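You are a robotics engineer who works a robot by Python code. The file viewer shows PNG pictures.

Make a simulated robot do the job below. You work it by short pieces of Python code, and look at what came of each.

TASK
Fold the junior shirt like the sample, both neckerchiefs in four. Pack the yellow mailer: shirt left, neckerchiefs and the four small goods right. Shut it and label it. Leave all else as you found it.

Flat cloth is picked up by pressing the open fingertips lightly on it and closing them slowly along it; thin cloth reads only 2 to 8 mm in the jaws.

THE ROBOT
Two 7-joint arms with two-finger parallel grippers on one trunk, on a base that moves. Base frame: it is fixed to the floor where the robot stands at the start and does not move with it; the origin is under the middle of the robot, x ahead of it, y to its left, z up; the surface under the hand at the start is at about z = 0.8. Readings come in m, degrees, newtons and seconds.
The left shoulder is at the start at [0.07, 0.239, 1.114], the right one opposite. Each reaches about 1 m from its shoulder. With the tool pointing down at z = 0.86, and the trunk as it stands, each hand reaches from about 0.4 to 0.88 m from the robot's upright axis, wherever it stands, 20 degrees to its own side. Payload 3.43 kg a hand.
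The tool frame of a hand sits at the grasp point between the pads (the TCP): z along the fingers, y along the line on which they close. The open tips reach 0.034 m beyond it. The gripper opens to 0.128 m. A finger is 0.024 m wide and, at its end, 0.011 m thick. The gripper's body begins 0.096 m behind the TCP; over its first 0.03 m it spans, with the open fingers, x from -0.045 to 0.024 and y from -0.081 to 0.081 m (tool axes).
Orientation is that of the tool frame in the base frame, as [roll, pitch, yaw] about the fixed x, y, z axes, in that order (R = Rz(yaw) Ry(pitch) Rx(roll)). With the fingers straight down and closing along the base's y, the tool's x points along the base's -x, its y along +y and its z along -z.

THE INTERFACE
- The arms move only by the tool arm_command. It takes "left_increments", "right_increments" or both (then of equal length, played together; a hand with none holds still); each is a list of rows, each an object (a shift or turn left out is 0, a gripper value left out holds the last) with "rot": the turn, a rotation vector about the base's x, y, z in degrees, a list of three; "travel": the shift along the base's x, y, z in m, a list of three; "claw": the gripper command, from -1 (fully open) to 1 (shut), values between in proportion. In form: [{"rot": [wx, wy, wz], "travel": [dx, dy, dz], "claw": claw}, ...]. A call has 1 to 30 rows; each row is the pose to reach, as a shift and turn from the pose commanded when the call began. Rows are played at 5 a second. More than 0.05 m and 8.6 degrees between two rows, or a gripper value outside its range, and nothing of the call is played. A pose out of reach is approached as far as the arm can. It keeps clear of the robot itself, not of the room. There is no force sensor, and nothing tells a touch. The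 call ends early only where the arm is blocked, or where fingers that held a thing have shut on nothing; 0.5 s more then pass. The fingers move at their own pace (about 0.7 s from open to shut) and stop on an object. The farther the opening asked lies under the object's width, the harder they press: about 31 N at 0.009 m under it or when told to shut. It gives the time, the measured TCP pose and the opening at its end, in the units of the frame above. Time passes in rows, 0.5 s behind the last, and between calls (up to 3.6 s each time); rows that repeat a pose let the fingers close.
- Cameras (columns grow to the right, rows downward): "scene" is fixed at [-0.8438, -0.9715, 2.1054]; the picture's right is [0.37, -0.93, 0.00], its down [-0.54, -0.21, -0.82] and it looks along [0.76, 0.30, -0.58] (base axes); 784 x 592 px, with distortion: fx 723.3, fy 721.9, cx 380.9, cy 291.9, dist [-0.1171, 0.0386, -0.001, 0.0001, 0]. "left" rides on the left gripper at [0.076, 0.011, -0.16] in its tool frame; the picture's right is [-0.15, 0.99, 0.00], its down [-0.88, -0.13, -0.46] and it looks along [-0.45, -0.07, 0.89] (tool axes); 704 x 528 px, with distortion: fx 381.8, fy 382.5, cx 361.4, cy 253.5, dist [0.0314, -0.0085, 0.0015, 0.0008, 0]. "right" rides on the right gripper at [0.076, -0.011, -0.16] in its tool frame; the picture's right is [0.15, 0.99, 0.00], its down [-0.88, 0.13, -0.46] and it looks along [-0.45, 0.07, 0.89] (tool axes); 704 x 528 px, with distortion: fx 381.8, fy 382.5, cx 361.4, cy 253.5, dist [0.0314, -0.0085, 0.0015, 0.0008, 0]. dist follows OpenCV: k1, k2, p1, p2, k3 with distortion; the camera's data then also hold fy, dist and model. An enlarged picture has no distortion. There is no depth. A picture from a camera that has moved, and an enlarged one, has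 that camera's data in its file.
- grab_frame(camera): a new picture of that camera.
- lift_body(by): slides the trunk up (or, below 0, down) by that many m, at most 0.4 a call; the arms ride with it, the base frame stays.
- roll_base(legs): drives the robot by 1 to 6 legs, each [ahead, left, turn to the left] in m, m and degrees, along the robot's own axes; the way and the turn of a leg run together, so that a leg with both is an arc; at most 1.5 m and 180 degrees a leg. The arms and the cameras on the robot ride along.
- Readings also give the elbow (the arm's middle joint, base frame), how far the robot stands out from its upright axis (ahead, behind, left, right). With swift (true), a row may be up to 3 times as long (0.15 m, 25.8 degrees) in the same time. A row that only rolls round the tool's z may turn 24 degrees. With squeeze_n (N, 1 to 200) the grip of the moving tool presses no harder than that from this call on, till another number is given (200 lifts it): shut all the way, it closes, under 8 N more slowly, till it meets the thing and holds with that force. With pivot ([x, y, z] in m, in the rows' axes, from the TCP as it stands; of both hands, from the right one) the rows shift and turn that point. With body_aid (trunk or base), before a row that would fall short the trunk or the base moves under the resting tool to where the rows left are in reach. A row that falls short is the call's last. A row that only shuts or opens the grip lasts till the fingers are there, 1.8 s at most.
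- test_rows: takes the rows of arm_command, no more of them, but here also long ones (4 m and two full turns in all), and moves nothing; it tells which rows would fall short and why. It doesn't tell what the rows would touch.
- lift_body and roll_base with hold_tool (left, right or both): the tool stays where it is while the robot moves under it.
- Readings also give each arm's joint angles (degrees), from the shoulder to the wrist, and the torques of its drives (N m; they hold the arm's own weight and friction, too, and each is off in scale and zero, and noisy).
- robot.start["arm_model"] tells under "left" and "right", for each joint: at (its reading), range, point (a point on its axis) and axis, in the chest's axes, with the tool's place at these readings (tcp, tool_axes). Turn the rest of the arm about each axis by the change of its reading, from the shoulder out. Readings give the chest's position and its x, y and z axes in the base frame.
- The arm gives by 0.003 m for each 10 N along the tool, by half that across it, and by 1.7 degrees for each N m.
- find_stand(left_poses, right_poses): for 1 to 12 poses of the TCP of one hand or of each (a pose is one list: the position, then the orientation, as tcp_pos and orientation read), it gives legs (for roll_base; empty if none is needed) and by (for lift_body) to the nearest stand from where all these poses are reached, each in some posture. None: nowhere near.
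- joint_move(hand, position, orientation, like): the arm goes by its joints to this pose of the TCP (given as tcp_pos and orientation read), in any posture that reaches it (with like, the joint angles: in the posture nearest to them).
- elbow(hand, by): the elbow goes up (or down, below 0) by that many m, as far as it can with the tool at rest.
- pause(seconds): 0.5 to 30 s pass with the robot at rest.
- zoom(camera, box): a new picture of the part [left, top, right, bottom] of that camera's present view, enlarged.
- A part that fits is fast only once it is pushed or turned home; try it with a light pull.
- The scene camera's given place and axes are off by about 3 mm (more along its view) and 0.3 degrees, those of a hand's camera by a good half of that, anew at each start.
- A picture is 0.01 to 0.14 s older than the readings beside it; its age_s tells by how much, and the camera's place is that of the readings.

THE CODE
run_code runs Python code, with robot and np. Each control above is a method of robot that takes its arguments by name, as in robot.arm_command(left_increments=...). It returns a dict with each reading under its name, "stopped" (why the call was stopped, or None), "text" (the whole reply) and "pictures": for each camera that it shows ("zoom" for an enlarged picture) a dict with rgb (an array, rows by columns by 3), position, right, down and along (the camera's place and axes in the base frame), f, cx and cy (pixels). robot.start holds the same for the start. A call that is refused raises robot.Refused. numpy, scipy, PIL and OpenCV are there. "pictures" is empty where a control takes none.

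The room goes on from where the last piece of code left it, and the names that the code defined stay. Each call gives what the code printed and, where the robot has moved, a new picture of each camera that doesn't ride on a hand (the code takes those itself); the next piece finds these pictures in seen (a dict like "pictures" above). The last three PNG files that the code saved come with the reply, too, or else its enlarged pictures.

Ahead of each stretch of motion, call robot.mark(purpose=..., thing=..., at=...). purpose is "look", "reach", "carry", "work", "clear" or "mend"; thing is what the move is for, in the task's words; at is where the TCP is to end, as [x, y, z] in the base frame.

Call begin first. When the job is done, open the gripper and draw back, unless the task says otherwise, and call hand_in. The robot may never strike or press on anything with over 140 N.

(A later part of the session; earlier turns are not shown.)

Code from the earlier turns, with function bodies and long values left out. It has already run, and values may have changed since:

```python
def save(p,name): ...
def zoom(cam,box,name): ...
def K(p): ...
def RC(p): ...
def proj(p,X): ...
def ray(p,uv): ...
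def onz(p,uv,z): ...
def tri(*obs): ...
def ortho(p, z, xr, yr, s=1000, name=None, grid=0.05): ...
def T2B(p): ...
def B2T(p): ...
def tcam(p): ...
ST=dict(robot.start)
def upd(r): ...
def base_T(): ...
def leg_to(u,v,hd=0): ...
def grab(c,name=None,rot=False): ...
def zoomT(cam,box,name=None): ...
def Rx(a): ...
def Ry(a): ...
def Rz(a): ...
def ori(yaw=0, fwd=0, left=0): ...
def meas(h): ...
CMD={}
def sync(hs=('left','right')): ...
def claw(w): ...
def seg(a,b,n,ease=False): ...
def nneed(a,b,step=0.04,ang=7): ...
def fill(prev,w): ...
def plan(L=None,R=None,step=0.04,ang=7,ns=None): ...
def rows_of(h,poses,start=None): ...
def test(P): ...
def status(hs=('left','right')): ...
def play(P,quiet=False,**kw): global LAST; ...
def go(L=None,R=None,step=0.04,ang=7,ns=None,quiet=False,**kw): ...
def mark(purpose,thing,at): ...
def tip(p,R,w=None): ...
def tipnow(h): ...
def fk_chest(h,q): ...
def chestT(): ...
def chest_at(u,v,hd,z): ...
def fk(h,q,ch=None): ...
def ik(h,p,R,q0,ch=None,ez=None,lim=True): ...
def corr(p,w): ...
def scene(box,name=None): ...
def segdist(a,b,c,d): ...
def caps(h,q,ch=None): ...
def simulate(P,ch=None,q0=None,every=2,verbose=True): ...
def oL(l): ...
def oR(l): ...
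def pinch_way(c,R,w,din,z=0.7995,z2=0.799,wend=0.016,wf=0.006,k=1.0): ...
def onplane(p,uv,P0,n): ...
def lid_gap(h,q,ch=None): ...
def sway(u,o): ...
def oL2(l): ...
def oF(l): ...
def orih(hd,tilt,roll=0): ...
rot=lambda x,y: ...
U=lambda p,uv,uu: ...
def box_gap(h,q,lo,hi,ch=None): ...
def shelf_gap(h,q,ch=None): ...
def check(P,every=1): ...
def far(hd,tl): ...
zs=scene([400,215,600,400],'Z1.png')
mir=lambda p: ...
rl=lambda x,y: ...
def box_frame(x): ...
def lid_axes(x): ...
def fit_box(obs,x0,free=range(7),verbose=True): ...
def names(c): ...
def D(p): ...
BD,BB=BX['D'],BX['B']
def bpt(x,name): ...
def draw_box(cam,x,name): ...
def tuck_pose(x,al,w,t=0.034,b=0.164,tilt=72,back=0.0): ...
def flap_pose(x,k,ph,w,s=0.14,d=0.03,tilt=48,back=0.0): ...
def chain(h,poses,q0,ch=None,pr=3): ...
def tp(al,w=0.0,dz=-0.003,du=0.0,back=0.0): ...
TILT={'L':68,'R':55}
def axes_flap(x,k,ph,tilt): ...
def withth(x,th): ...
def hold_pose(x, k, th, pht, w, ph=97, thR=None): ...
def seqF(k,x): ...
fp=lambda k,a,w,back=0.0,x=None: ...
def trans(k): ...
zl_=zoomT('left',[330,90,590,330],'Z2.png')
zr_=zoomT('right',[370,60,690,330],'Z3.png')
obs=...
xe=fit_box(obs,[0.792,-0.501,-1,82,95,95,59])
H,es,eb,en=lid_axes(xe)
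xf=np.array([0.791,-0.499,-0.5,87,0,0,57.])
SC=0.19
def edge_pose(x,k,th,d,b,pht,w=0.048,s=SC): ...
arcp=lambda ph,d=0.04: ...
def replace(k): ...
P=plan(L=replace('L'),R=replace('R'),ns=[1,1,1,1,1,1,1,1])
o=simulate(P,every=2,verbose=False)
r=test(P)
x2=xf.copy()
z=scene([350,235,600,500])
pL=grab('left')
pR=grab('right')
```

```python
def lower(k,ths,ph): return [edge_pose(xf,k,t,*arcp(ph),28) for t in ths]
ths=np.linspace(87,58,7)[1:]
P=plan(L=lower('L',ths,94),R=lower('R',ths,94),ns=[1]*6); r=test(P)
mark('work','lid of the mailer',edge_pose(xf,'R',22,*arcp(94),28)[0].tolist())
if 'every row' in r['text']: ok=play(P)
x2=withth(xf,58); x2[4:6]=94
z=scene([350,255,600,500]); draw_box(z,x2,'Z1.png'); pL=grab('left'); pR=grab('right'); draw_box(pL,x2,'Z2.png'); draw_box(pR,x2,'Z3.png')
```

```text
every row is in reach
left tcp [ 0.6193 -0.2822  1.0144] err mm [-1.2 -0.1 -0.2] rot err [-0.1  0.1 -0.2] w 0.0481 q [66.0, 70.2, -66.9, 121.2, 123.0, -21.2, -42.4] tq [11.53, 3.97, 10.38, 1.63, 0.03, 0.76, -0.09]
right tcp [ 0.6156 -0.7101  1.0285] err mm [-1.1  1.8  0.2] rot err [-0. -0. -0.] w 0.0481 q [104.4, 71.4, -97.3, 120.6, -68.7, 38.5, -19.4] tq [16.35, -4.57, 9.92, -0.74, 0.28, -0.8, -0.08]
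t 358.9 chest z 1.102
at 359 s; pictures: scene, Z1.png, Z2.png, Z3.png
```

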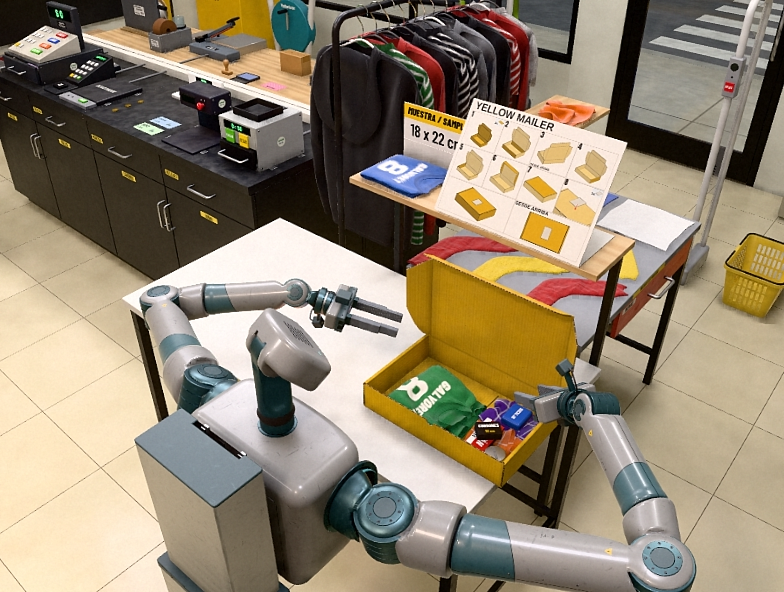

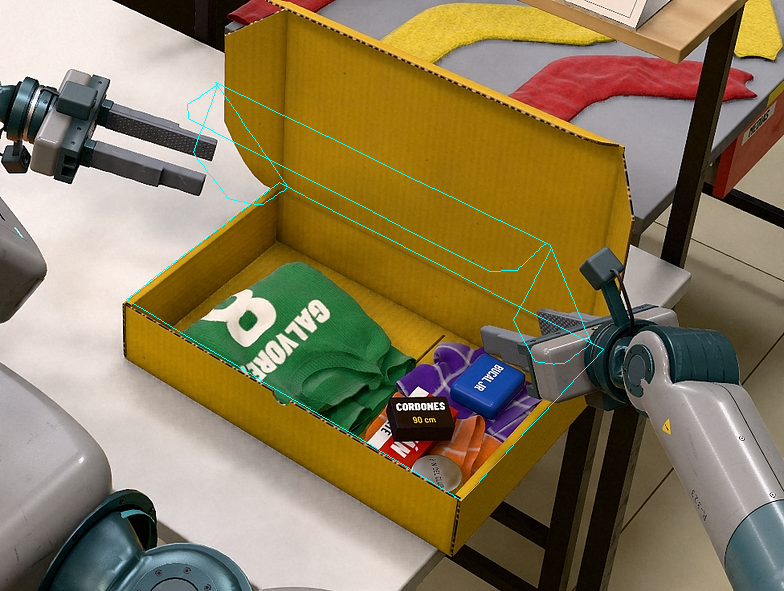

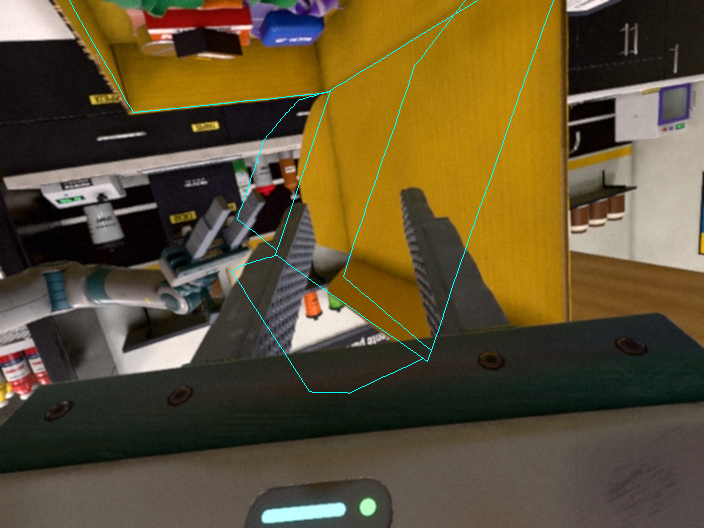

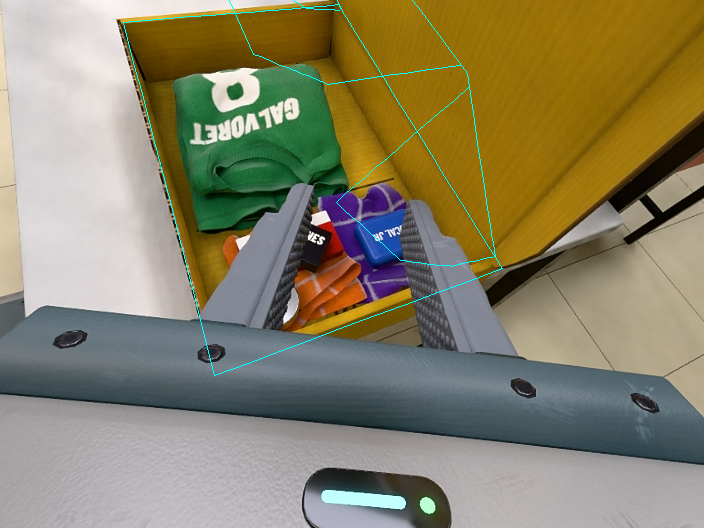

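```python
z=scene([350,235,600,500],'Z1.png')
for uv in [(155,347),(148,342),(140,332),(132,316),(125,300),(113,262)]:
    p=U(zs,uv,0.813); print('profile s,d',round(p[2]-0.880,3),round(p[1]+0.270,3))
zz=zoomT('left',[280,40,600,340],'Z2.png')
```

```text
profile s,d 0.002 0.006
profile s,d 0.003 0.014
profile s,d 0.01 0.023
profile s,d 0.023 0.033
profile s,d 0.036 0.041
profile s,d 0.07 0.056
at 359 s; pictures: Z1.png, Z2.png
```

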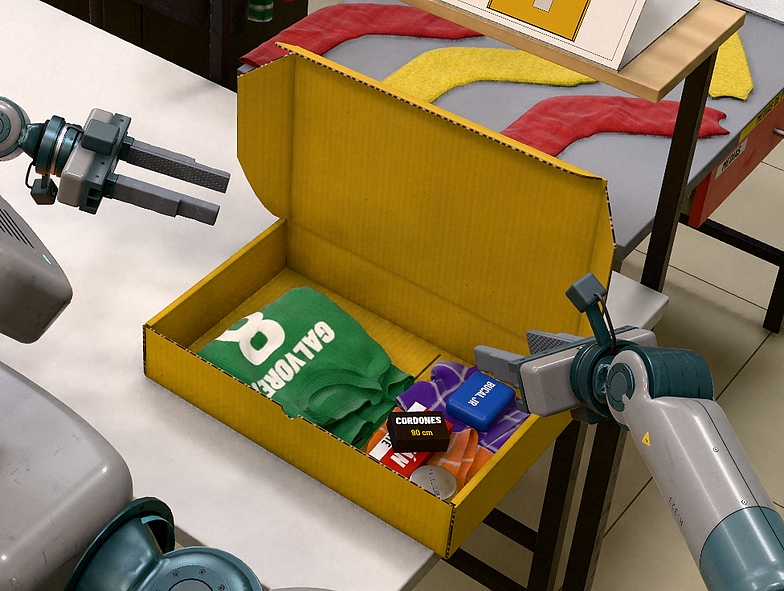

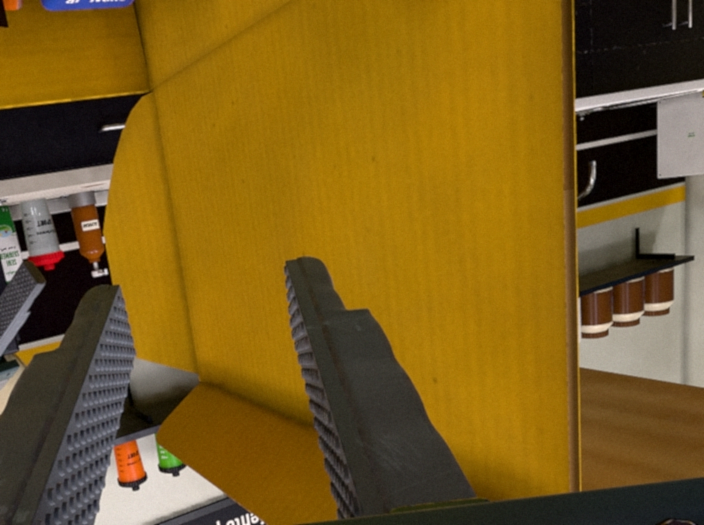

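```python
obs=[(z,(286,220),('box',-0.002,0.199,0)),(z,(143,326),('box',-BD,BB,0)),(z,(452,503),('box',-BD,-BB,0)),(z,(144,374),('box',-BD,BB,-0.079)),(z,(445,558),('box',-BD,-BB,-0.079)),
 (z,(238,77),('L',0.226,0.069)),(z,(238,161),('L',0.11,0.069)),(z,(607,181),('lid',0.26,-0.194)),(z,(614,246),('R',0.226,0.069)),(z,(276,44),('tuck',0.068,0.175)),
 (pR,(117,19),('box',-BD,BB,0)),(pL,(129,112),('box',-BD+0.003,-0.2,0)),(zz,(153,92),('box',-0.002,-0.199,0)),(zz,(199,381),('lid',0.26,-0.192)),(zz,(112,352),('R',0.226,0.069)),(zz,(157,436),('tuck',0.064,-0.185)),(pL,(570,150),('L',0.145,0.069))]
xg=fit_box(obs,[0.789,-0.499,-0.5,87,45,45,57])
draw_box(z,xg,'Z1.png'); draw_box(zz,xg,'Z2.png')
TV={'L':84,'R':76}; WV=0.036
def v_pose(x,k,th,s,d,b,pht,w=WV):
    # front finger's pad edge at (s,d,b) of the lid; the back finger lies w behind it
    y=withth(x,th); H,es,eb,en=lid_axes(y); sg=1 if k=='L' else -1
    ed,no,R_=axes_flap(y,k,pht,TV[k])
    return tip(H+es*s+en*d+eb*sg*b+no*w/2,R_,w)
def v_close(x,k,ths):
    W=[]
    for t in ths:
        pht=np.interp(t,[60,87],[-20,-9]); s=np.interp(t,[20,50,87],[0.175,0.18,0.205]); d=WV*np.cos(np.radians(pht))-0.0015
        ph=np.interp(t,[60,87],[97,104])
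        W.append(v_pose(x,k,t,s,d,0.1965+0.0013+d/np.tan(np.radians(ph)),pht))
    return W
def v_in(x,k,th=87):
    return [v_pose(x,k,th,0.205,0.06,0.272,2),v_pose(x,k,th,0.205,0.024,0.262,-7),v_pose(x,k,th,0.205,0.021,0.236,-9),v_pose(x,k,th,0.205,0.026,0.212,-9)]+v_close(x,k,[th])
ths=np.arange(81,17,-6)
chain('left',v_in(xg,'L')+v_close(xg,'L',ths),ST['left_joint angles'],None,pr=2); chain('right',v_in(xg,'R')+v_close(xg,'R',ths),ST['right_joint angles'],None,pr=2);
```

```text
fit [ 0.7855 -0.498  -0.4997 87.4208 52.5108 50.1218 53.7396] res mm [[5, -1], [-2, -3], [1, 6], [-2, -1], [0, 3], [-1, 2], [0, -4], [-6, 0], [-1, 7], [5, 1], [0, 4], [1, -1], [-1, -4], [0, 0], [11, -1], [0, -1], [0, 36]]
l 0 0 [73, 47, -52, 63, 149, -82, -76] [0.4  0.06 1.03] (0.064, 'body')
l 2 0 [83, 30, -56, 31, 146, -104, -84] [ 0.48 -0.05  1.07] (0.028, 'body')
l 4 0 [79, 32, -55, 47, 147, -93, -79] [ 0.47 -0.03  1.05] (0.032, 'body')
l 6 0 [75, 36, -53, 58, 145, -92, -89] [ 0.45 -0.    1.03] (0.048, 'body')
l 8 0 [72, 39, -52, 66, 142, -91, -98] [0.44 0.02 1.02] (0.077, 'body')
l 10 0 [67, 44, -50, 77, 138, -86, -108] [0.41 0.04 1.  ] (0.117, 'body')
l 12 0 [61, 48, -47, 86, 134, -79, -117] [0.38 0.06 0.98] (0.163, 'body')
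l 14 0 [55, 51, -45, 94, 131, -73, -128] [0.35 0.08 0.96] (0.205, 'cam')
l 15 0 [51, 52, -43, 96, 129, -70, -133] [0.33 0.09 0.95] (0.219, 'cam')
r 0 0 [85, 54, -72, 63, -25, 82, -79] [ 0.38 -1.05  1.09] (0.162, 'fing')
r 2 0 [90, 36, -73, 33, -27, 102, -87] [ 0.47 -0.94  1.11] (0.119, 'fing')
r 4 0 [87, 39, -73, 49, -26, 92, -83] [ 0.46 -0.96  1.1 ] (0.109, 'body')
r 6 0 [85, 45, -71, 62, -29, 87, -92] [ 0.43 -1.    1.08] (0.114, 'body')
r 8 0 [82, 49, -69, 72, -32, 84, -102] [ 0.41 -1.02  1.07] (0.127, 'body')
r 10 0 [78, 55, -68, 84, -36, 76, -111] [ 0.37 -1.05  1.06] (0.158, 'body')
r 12 0 [72, 61, -66, 94, -39, 67, -121] [ 0.34 -1.08  1.04] (0.197, 'body')
r 14 0 [65, 65, -64, 101, -42, 58, -133] [ 0.3  -1.09  1.03] (0.239, 'body')
r 15 0 [62, 66, -63, 104, -43, 53, -139] [ 0.29 -1.1   1.02] (0.259, 'body')
at 359 s; pictures: Z1.png, Z2.png
```

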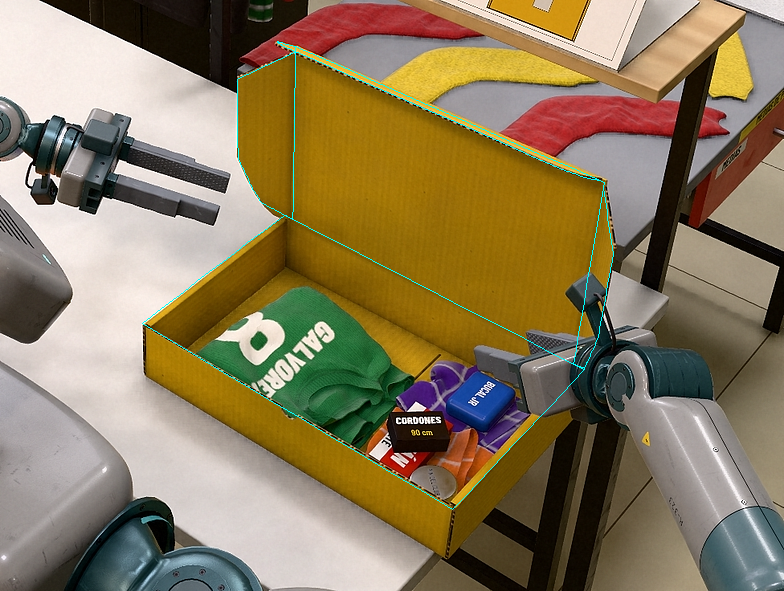

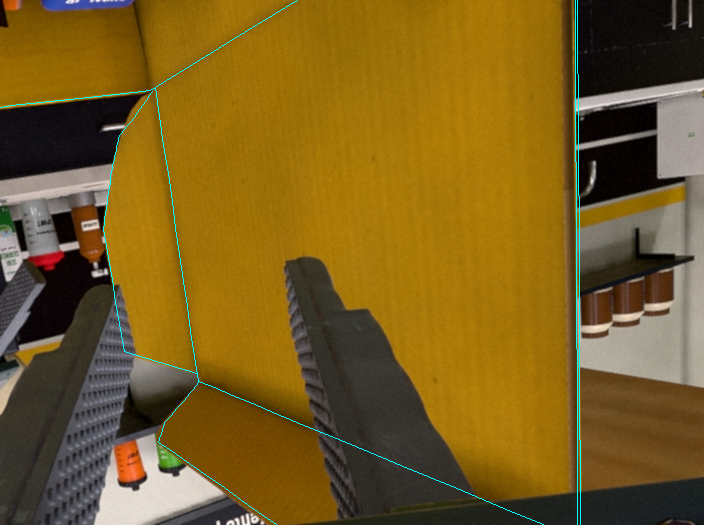

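```python
xg[4:6]=51
vin=lambda k:[v_pose(xg,k,87.4,0.19,0.135,0.250,14,0.042)]+v_in(xg,k,87.4)
P=plan(L=vin('L'),R=vin('R'),ns=[None,None,2,1,2,2],ang=8)
o=simulate(P,every=2,verbose=False); print([(x_[2],shelf_gap('left',x_[3]['left'])[0]) for x_ in o])
r=test(P)
mark('mend','side flaps of the mailer lid',vin('R')[-1][0].tolist())
if 'every row' in r['text']: ok=play(P)
x2=xg.copy(); x2[4:6]=104
z=scene([350,235,620,500]); draw_box(z,x2,'Z1.png'); pL=grab('left'); pR=grab('right'); draw_box(pL,x2,'Z2.png'); draw_box(pR,x2,'Z3.png')
```

```text
[([0, 0], 0.201), ([0, 0], 0.162), ([0, 0], 0.094), ([0, 0], 0.042), ([0, 0], 0.029), ([0, 0], 0.029), ([0, 0], 0.032)]
every row is in reach
left tcp [ 0.766  -0.2768  1.0878] err mm [-0.9  1.2 -0. ] rot err [ 0.1  0.1 -0. ] w 0.0355 q [76.9, 32.3, -48.8, 49.2, 142.4, -93.6, -76.1] tq [21.44, -0.7, 6.83, 5.76, 0.91, 0.8, 0.06]
right tcp [ 0.7617 -0.7188  1.0926] err mm [-1.1 -1.9  0.1] rot err [ 0.3  0.  -0.3] w 0.0352 q [91.3, 41.2, -82.2, 51.5, -19.0, 88.8, -85.0] tq [29.82, -4.27, 7.59, 2.9, 1.42, -0.22, -0.02]
t 362.3 chest z 1.1005
at 362 s; pictures: scene, Z1.png, Z2.png, Z3.png
```

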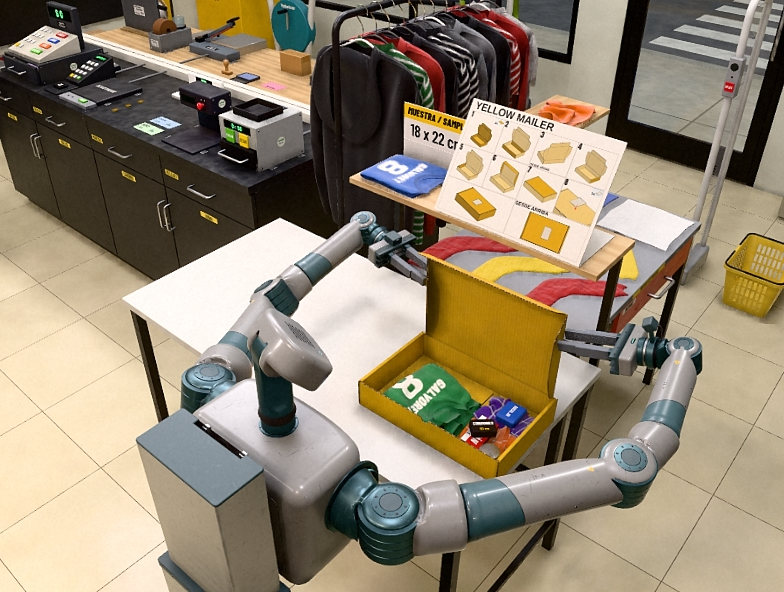

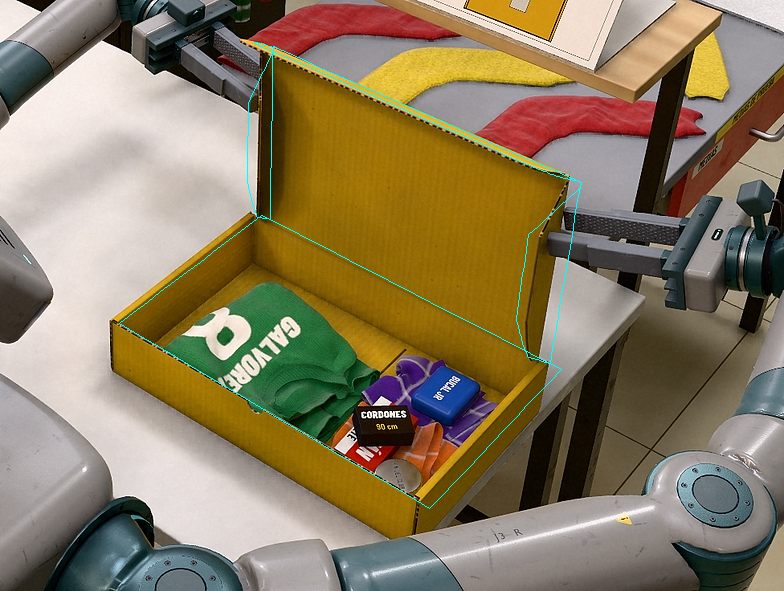

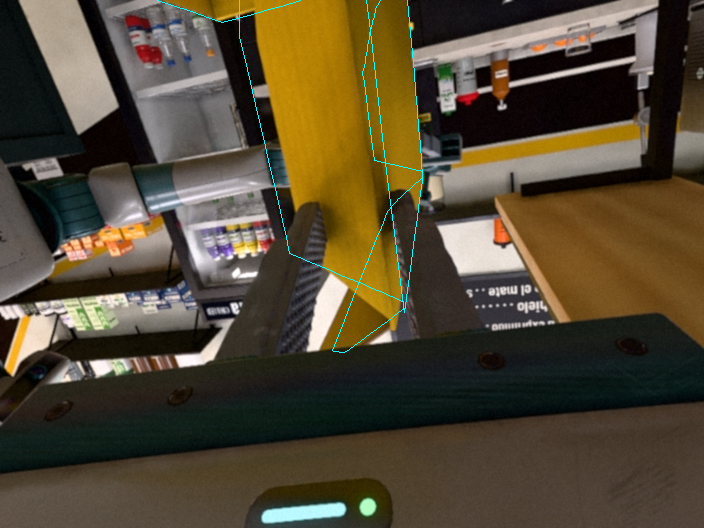

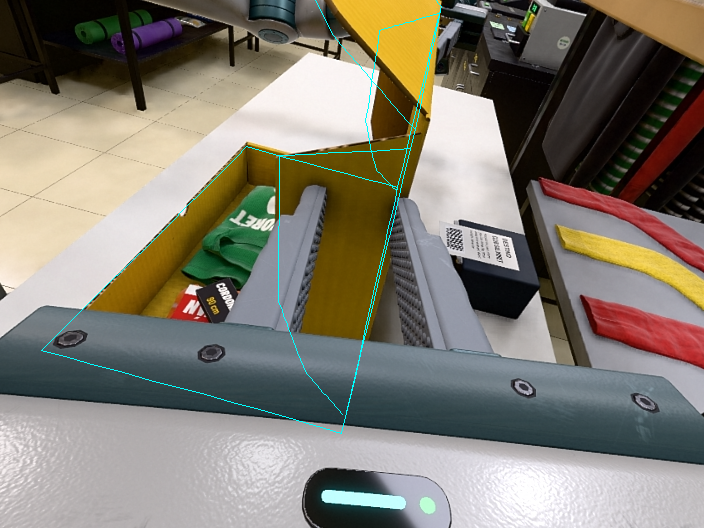

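```python
z=scene([350,235,620,500],'Z1.png'); zr_=zoomT('right',[250,90,500,280],'Z2.png'); zl_=zoomT('left',[240,150,470,360],'Z3.png')
```

```text
at 362 s; pictures: Z1.png, Z2.png, Z3.png
```

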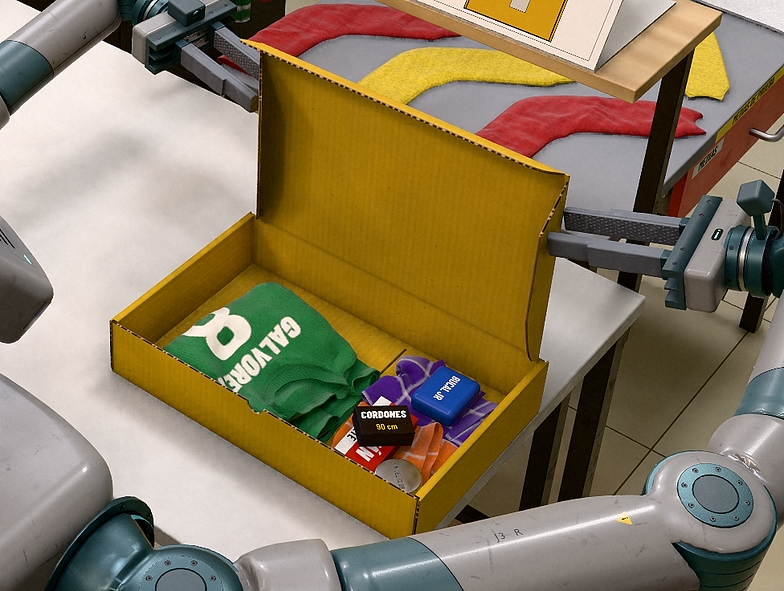

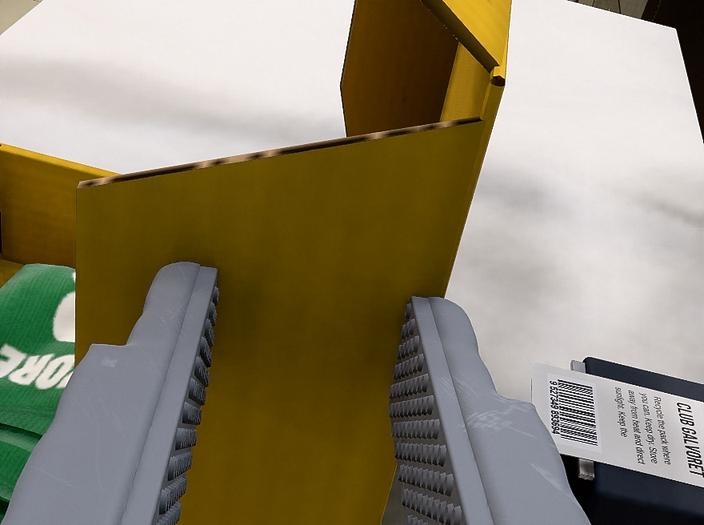

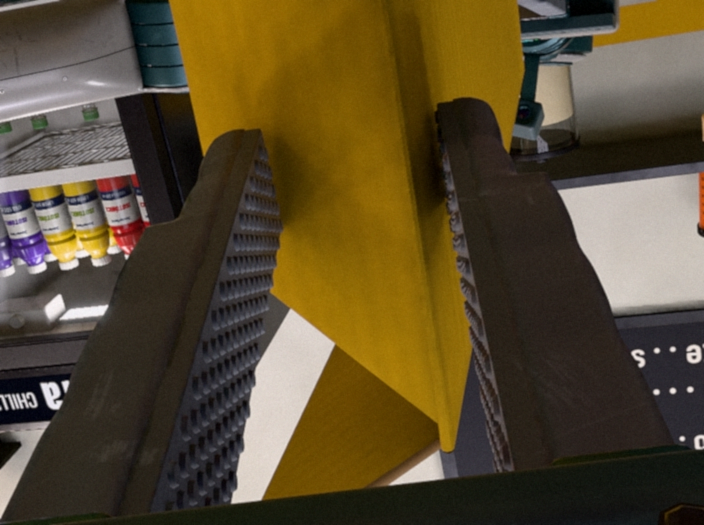

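```python
obs=[(z,(253,214),('box',-0.002,0.199,0)),(z,(110,321),('box',-BD,BB,0)),(z,(417,498),('box',-BD,-BB,0)),(z,(112,371),('box',-BD,BB,-0.079)),(z,(547,362),('box',0,-BB,0)),
 (z,(569,177),('lid',0.26,-0.194)),(z,(541,236),('R',0.226,0.069)),(z,(243,41),('tuck',0.068,0.175)),(z,(526,340),('R',0.11,0.069)),
 (zr_,(78,184),('R',0.226,0.069)),(zr_,(481,119),('R',0.253,0.003)),(zr_,(499,80),('lid',0.26,-0.1965)),(pR,(246,144),('box',-BD,BB,0)),(zr_,(341,88),('L',0.11,0.069)),(zl_,(447,450),('lid',0.26,0.1965))]
xh=fit_box(obs,[0.786,-0.485,-0.5,87,125,88,55])
def fingers(x):
    H,es,eb,en=lid_axes(x)
    for h in('left','right'):
        p,R_,w=CMD[h]; t_=p+0.034*R_[:,2]
        print(h,[np.round([c@es,c@en,c@eb],4).tolist() for c in (t_+sg*R_[:,1]*w/2-H for sg in(1,-1))])
fingers(xh); draw_box(zr_,xh,'Z2.png'); draw_box(zl_,xh,'Z3.png')
```

```text
fit [  0.7839  -0.4806   0.5487  88.0566 125.3322  80.9366  55.4736] res mm [[1, 2], [-2, -1], [3, 3], [-3, -1], [1, -1], [-4, -5], [-1, 1], [2, 1], [1, -20], [1, 4], [-2, 1], [-1, 1], [0, -3], [-2, 2], [2, 0]]
left [[0.2048, -0.0039, 0.1663], [0.2044, 0.0315, 0.1726]]
right [[0.2051, 0.0028, -0.201], [0.2047, 0.0384, -0.206]]
at 362 s; pictures: Z2.png, Z3.png
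```

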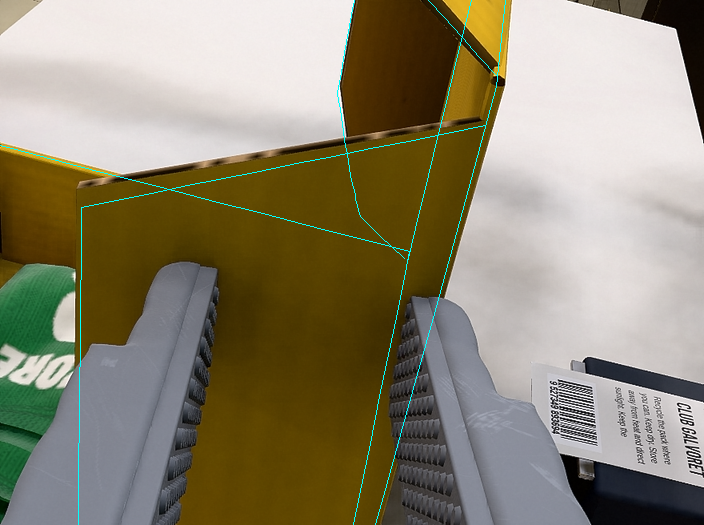

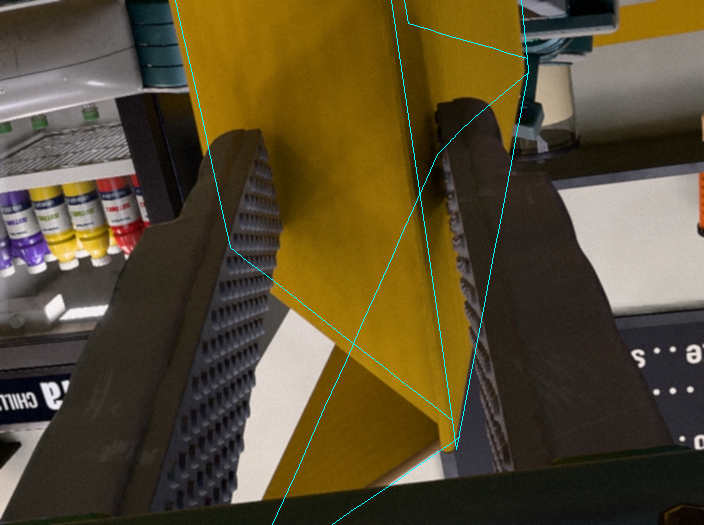

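```python
WL=[v_pose(xh,'L',86,0.204,0.0335,0.186,-10,0.036),v_pose(xh,'L',83,0.202,0.0335,0.1895,-11,0.036),v_pose(xh,'L',79,0.20,0.0335,0.1895,-13,0.036),v_pose(xh,'L',75,0.197,0.0335,0.190,-15,0.036)]
WR=[v_pose(xh,'R',86,0.204,0.036,0.209,-9,0.036),v_pose(xh,'R',83,0.202,0.035,0.209,-12,0.046),v_pose(xh,'R',79,0.20,0.035,0.195,-17,0.046),v_pose(xh,'R',75,0.197,0.036,0.195,-19,0.041)]
P=plan(L=WL,R=WR,ns=[1,2,2,1]); r=test(P)
if 'every row' in r['text']: ok=play(P)
x2=withth(xh,75); x2[4:6]=[103,95]
z=scene([350,235,620,500]); draw_box(z,x2,'Z1.png'); zr_=zoomT('right',[220,60,540,300]); zl_=zoomT('left',[220,130,500,360]); draw_box(zl_,x2,'Z2.png'); draw_box(zr_,x2,'Z3.png')
```

```text
every row is in reach
left tcp [ 0.7214 -0.2622  1.0724] err mm [-1.4  0.9  0.6] rot err [-0.2  0.1 -0.2] w 0.0359 q [72.8, 37.4, -46.9, 60.1, 141.8, -94.0, -85.7] tq [19.37, 1.56, 6.95, 4.33, 0.31, 0.69, -0.11]
right tcp [ 0.7263 -0.7008  1.0775] err mm [-0.8 -0.2  0.8] rot err [ 0.2 -0.1 -0.1] w 0.0411 q [90.3, 41.6, -80.2, 57.4, -23.5, 91.9, -97.0] tq [27.86, -1.74, 8.04, 2.21, 1.12, -0.05, -0.05]
t 364.4 chest z 1.1003
at 364 s; pictures: scene, Z1.png, Z2.png, Z3.png
```

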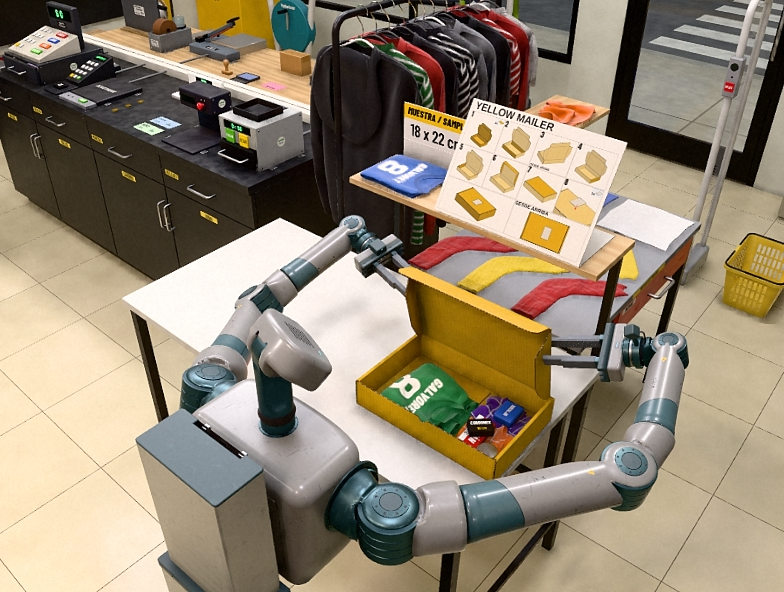

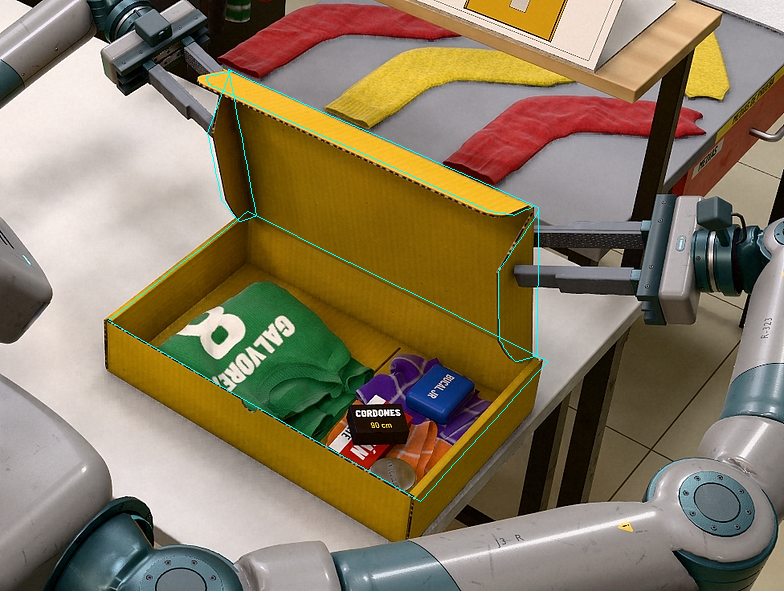

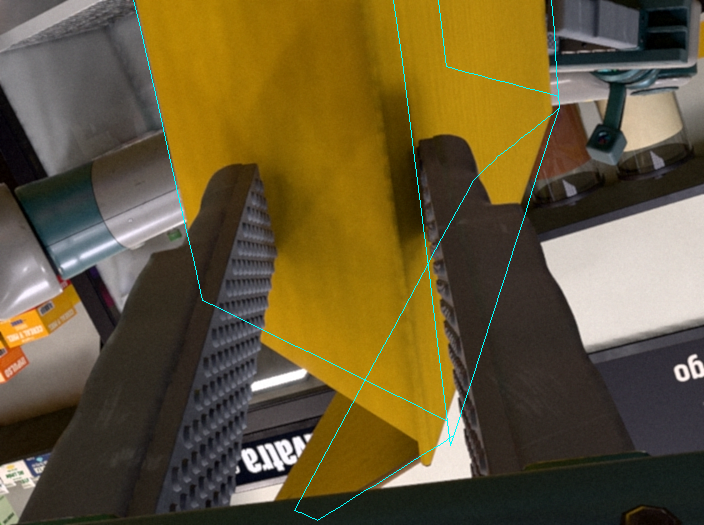

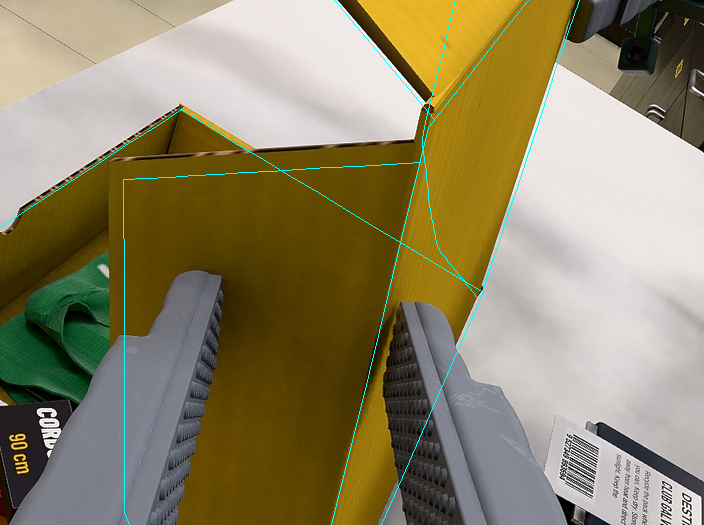

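```python
xi=xh.copy(); xi[0]=0.782; xi[1]=-0.476; xi[2]=0.5
def vL(t,s,b,pht): return v_pose(xi,'L',t,s,0.036*np.cos(np.radians(pht))-0.0015,b,pht,0.036)
def vR(t,s,b,pht): return v_pose(xi,'R',t,s,0.040*np.cos(np.radians(pht))-0.0025,b,pht,0.040)
WL=[vL(72,0.195,0.185,-16),vL(67,0.192,0.185,-17),vL(62,0.188,0.185,-18),vL(56,0.184,0.185,-19),vL(50,0.181,0.185,-20)]
WR=[vR(72,0.195,0.1945,-21),vR(67,0.192,0.194,-22),vR(62,0.188,0.194,-23),vR(56,0.184,0.194,-24),vR(50,0.181,0.194,-24)]
P=plan(L=WL,R=WR,ns=[1,1,1,1,1]); r=test(P)
mark('work','lid of the mailer',vR(20,0.175,0.195,-24)[0].tolist())
if 'every row' in r['text']: ok=play(P)
x2=withth(xi,50); x2[4:6]=[111,95]
z=scene([350,255,620,500]); draw_box(z,x2,'Z1.png'); pL=grab('left'); pR=grab('right'); draw_box(pL,x2,'Z2.png'); draw_box(pR,x2,'Z3.png')
```

```text
every row is in reach
left tcp [ 0.6571 -0.2656  1.0198] err mm [-1.5  0.8  0.9] rot err [-0.2  0.  -0.1] w 0.0363 q [62.8, 45.1, -42.6, 81.0, 135.2, -86.6, -104.9] tq [16.02, 3.31, 7.44, 4.35, -0.02, 0.54, 0.0]
right tcp [ 0.6589 -0.693   1.0241] err mm [-1.6  0.1  0.7] rot err [ 0.1 -0.3 -0.1] w 0.0411 q [86.0, 53.9, -78.9, 84.7, -32.9, 74.7, -114.6] tq [23.9, -0.44, 9.41, 0.91, 1.2, -0.47, -0.06]
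t 366.0 chest z 1.1002
at 366 s; pictures: scene, Z1.png, Z2.png, Z3.png
```

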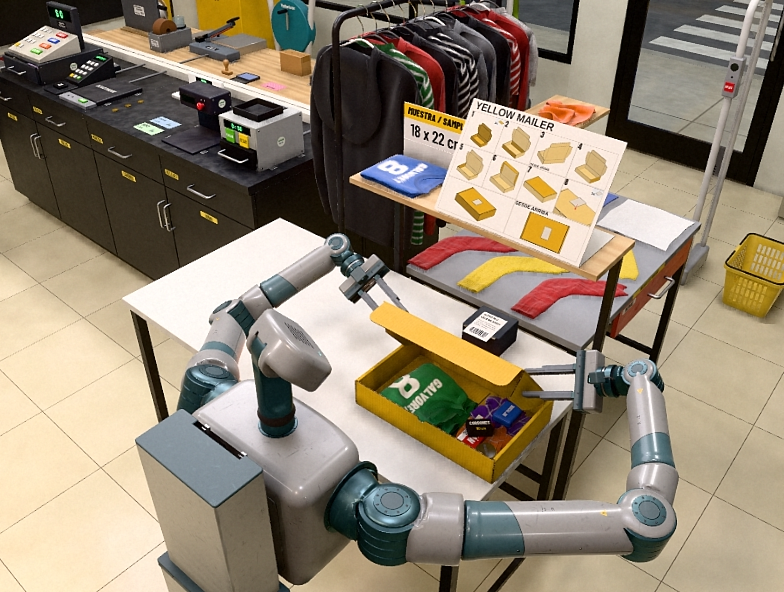

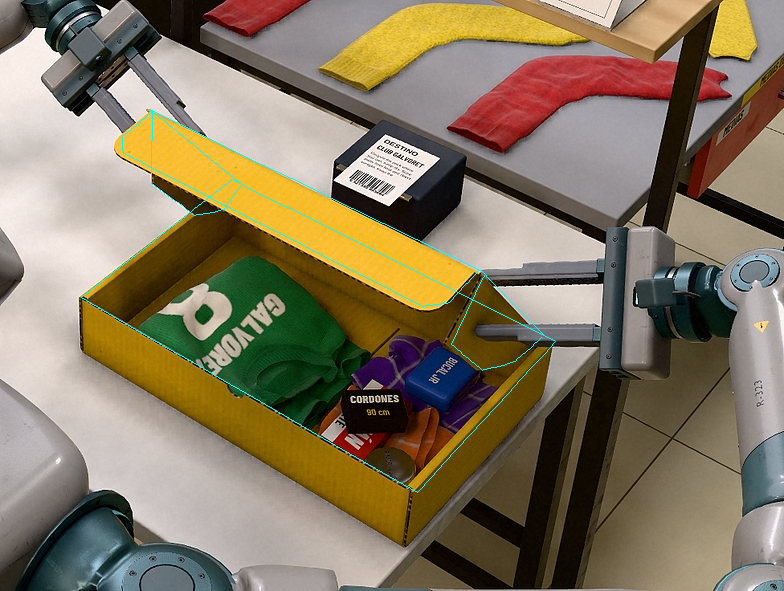

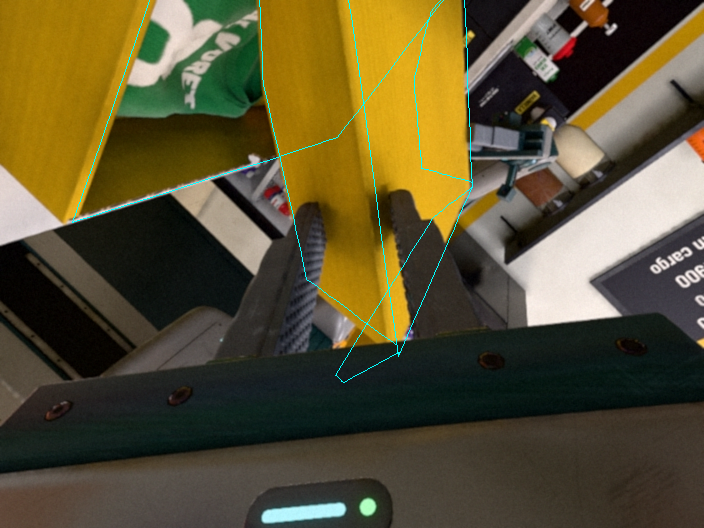

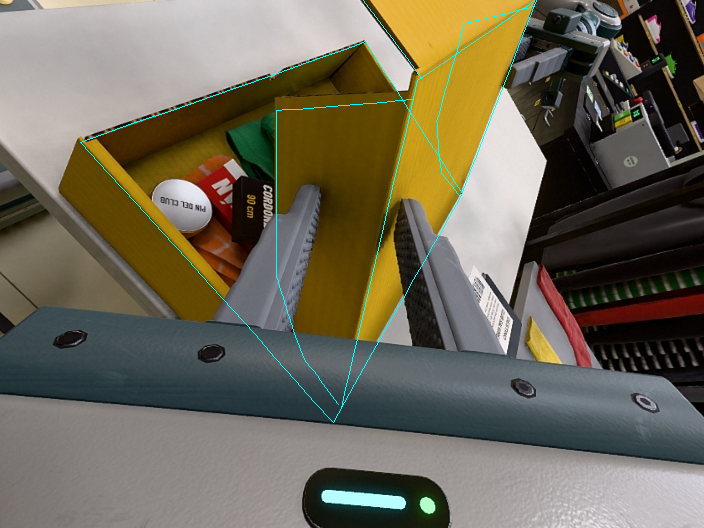

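```python
z1=scene([490,360,575,430],'Z1.png'); z2=zoomT('left',[150,0,480,240],'Z2.png')
```

```text
at 366 s; pictures: Z1.png, Z2.png
```

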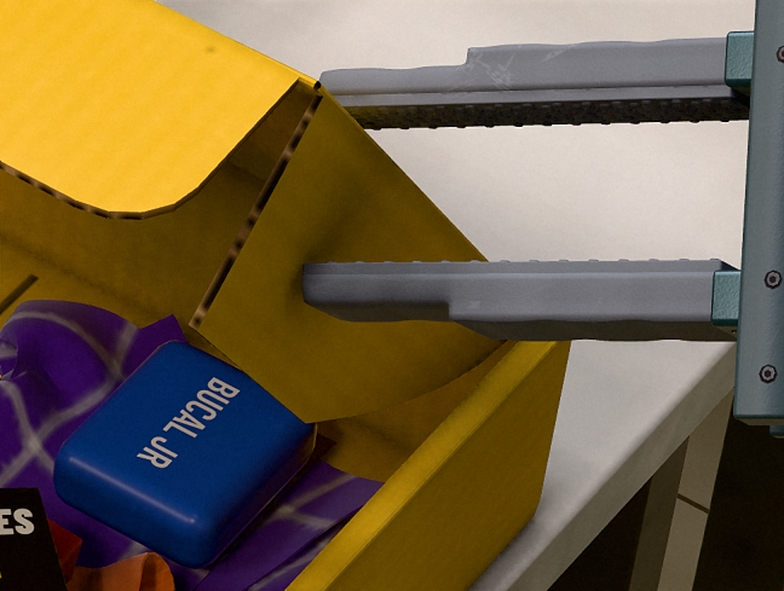

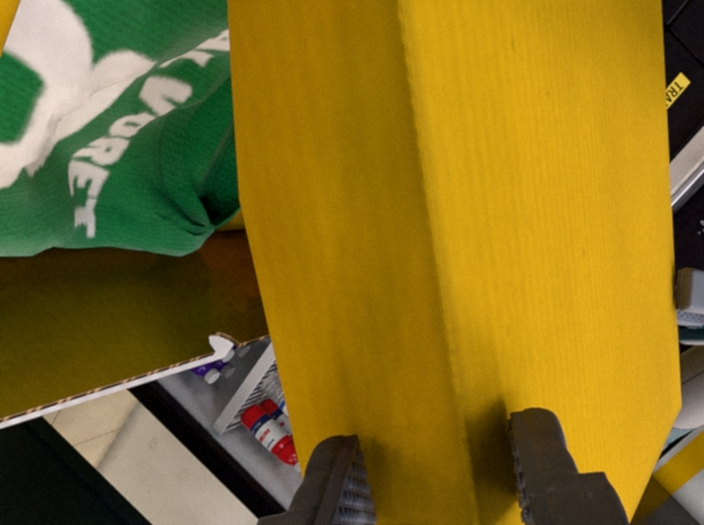

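```python
ths=[44,38,32,26,22,19.5]
WL=[vL(t,0.18,np.interp(t,[20,40],[0.193,0.186]),np.interp(t,[20,50],[-24,-20])) for t in ths]
WR=[vR(t,0.18,np.interp(t,[20,40],[0.196,0.194]),-24) for t in ths]
P=plan(L=WL,R=WR,ns=[1]*6); r=test(P)
if 'every row' in r['text']: ok=play(P)
x2=withth(xi,19.5); x2[4:6]=[98,93]
z=scene([335,290,600,500]); draw_box(z,x2,'Z1.png'); pL=grab('left'); pR=grab('right'); draw_box(pL,x2,'Z2.png'); draw_box(pR,x2,'Z3.png')
```

```text
every row is in reach
left tcp [ 0.6049 -0.2612  0.9407] err mm [-1.8 -0.3  0.6] rot err [-0.1  0.1 -0.3] w 0.0363 q [48.0, 53.2, -36.6, 99.9, 124.2, -74.3, -130.2] tq [13.31, 6.97, 8.76, 3.43, 0.35, 0.5, -0.14]
right tcp [ 0.6037 -0.6954  0.9413] err mm [-2.   0.2  0.7] rot err [ 0.1 -0.1  0.3] w 0.0411 q [72.2, 66.4, -74.5, 107.4, -43.9, 50.9, -138.9] tq [18.83, 4.26, 10.37, 2.33, 1.04, -0.74, -0.04]
t 367.7 chest z 1.0995
at 368 s; pictures: scene, Z1.png, Z2.png, Z3.png
```

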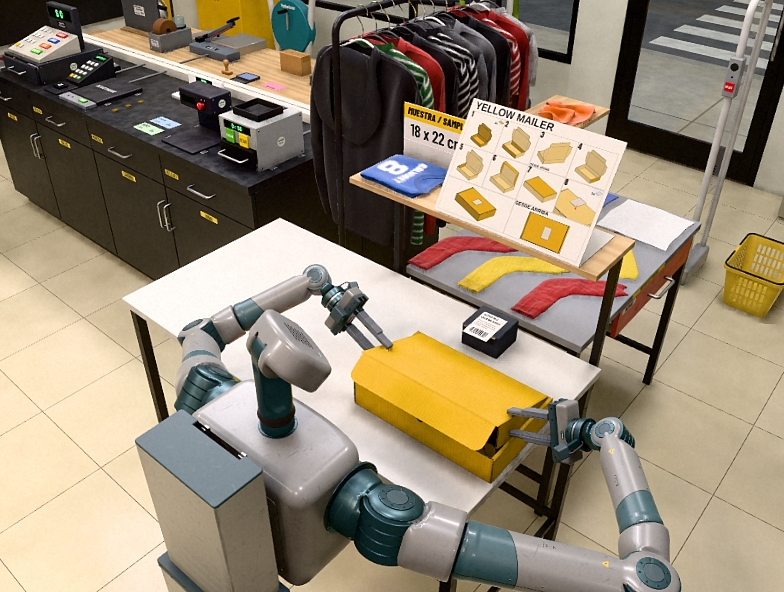

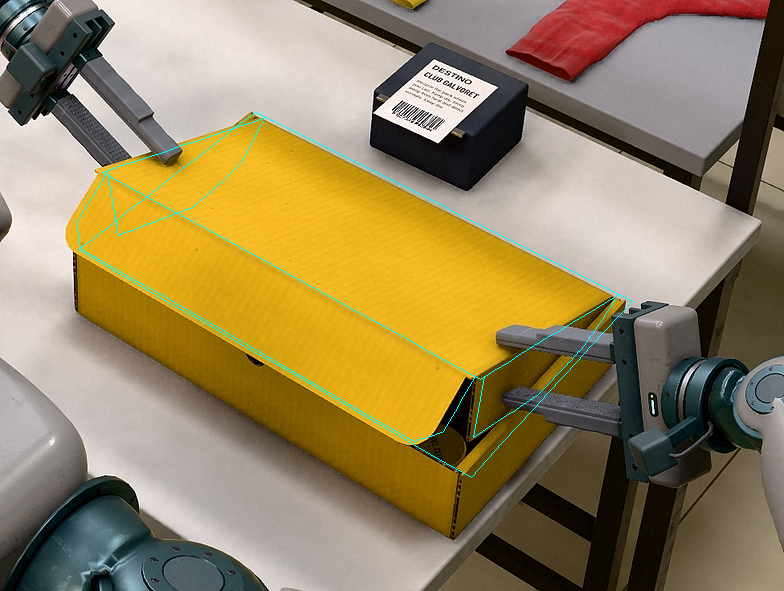

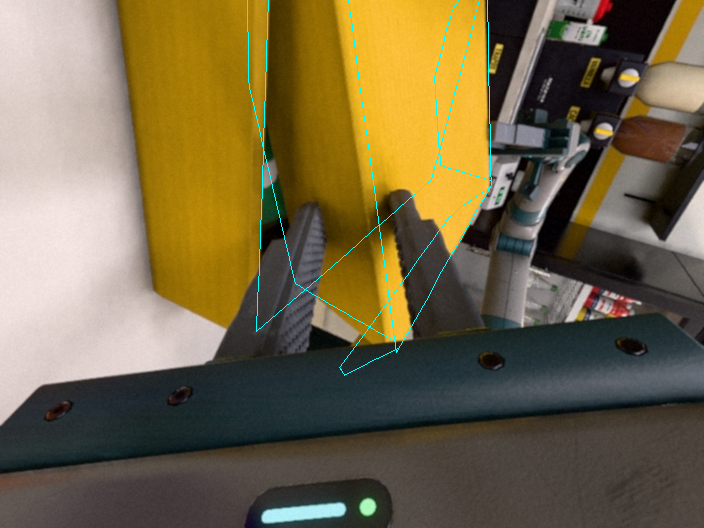

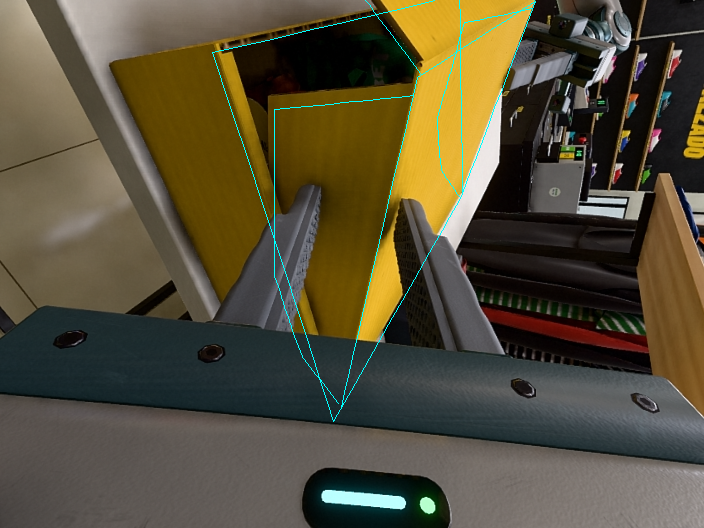

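```python
z=scene([335,290,600,500],'Z1.png')
obs=[(z,(253,113),('box',0,BB,0)),(z,(626,300),('box',0,-BB,0)),(z,(459,472),('box',-BD,-BB,0)),(z,(452,539),('box',-BD,-BB,-0.079)),(z,(77,311),('box',-BD,BB,-0.079)),
 (z,(470,378),('lid',0.26,-0.194)),(z,(96,170),('lid',0.26,0.194)),(z,(406,444),('tuck',0.068,-0.175)),(z,(76,252),('tuck',0.068,0.175)),
 (pR,(216,43),('box',-BD,-BB,0)),(pR,(111,63),('box',-BD,-BB,-0.079)),(pR,(417,66),('lid',0.26,-0.1965)),(pL,(155,292),('box',-BD,BB,-0.079))]
xj=fit_box(obs,[0.782,-0.467,0.5,19.5,110,88,55],free=[0,1,2,3,6]); fingers(xj)
draw_box(z,xj,'Z1.png'); draw_box(pR,xj,'Z2.png')
def front_pose(x,th,s,w=0.0585,up=0.0,b=-0.012,rel=42,hd=-12,d=0.042):
    # lower finger's pad edge at (s,d,b) of the lid; the upper fingertip rests on the lid's top
    y=withth(x,th); H,es,eb,en=lid_axes(y); a=np.radians(rel)
    zt=-es*np.cos(a)+en*np.sin(a); nl=es*np.sin(a)+en*np.cos(a)
    R_=Rz(hd)@np.c_[eb,np.cross(zt,eb),zt]; nl=Rz(hd)@nl
    return tip(H+es*s+en*(d-up)+eb*b-nl*w/2,R_,w)
print(np.round(CMD['left'][1],2)); print(np.round(front_pose(xj,19,0.29)[1],2))
```

```text
fit [  0.7804  -0.4713   0.2131  18.9467 110.      88.      59.9642] res mm [[-2, -3], [0, 0], [3, 3], [1, 1], [-2, -1], [-2, 0], [2, 3], [1, -1], [1, -2], [2, 0], [0, -1], [-1, -1], [0, -1]]
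left [[0.1794, -0.0035, 0.1728], [0.1797, 0.0295, 0.1874]]
right [[0.1776, -0.005, -0.1852], [0.1779, 0.0315, -0.2016]]
[[ 0.95  0.31 -0.03]
 [ 0.1  -0.4  -0.91]
 [-0.29  0.86 -0.42]]
[[ 0.2   0.86  0.47]
 [ 0.98 -0.18 -0.1 ]
 [ 0.    0.48 -0.87]]
at 368 s; pictures: Z1.png, Z2.png
```

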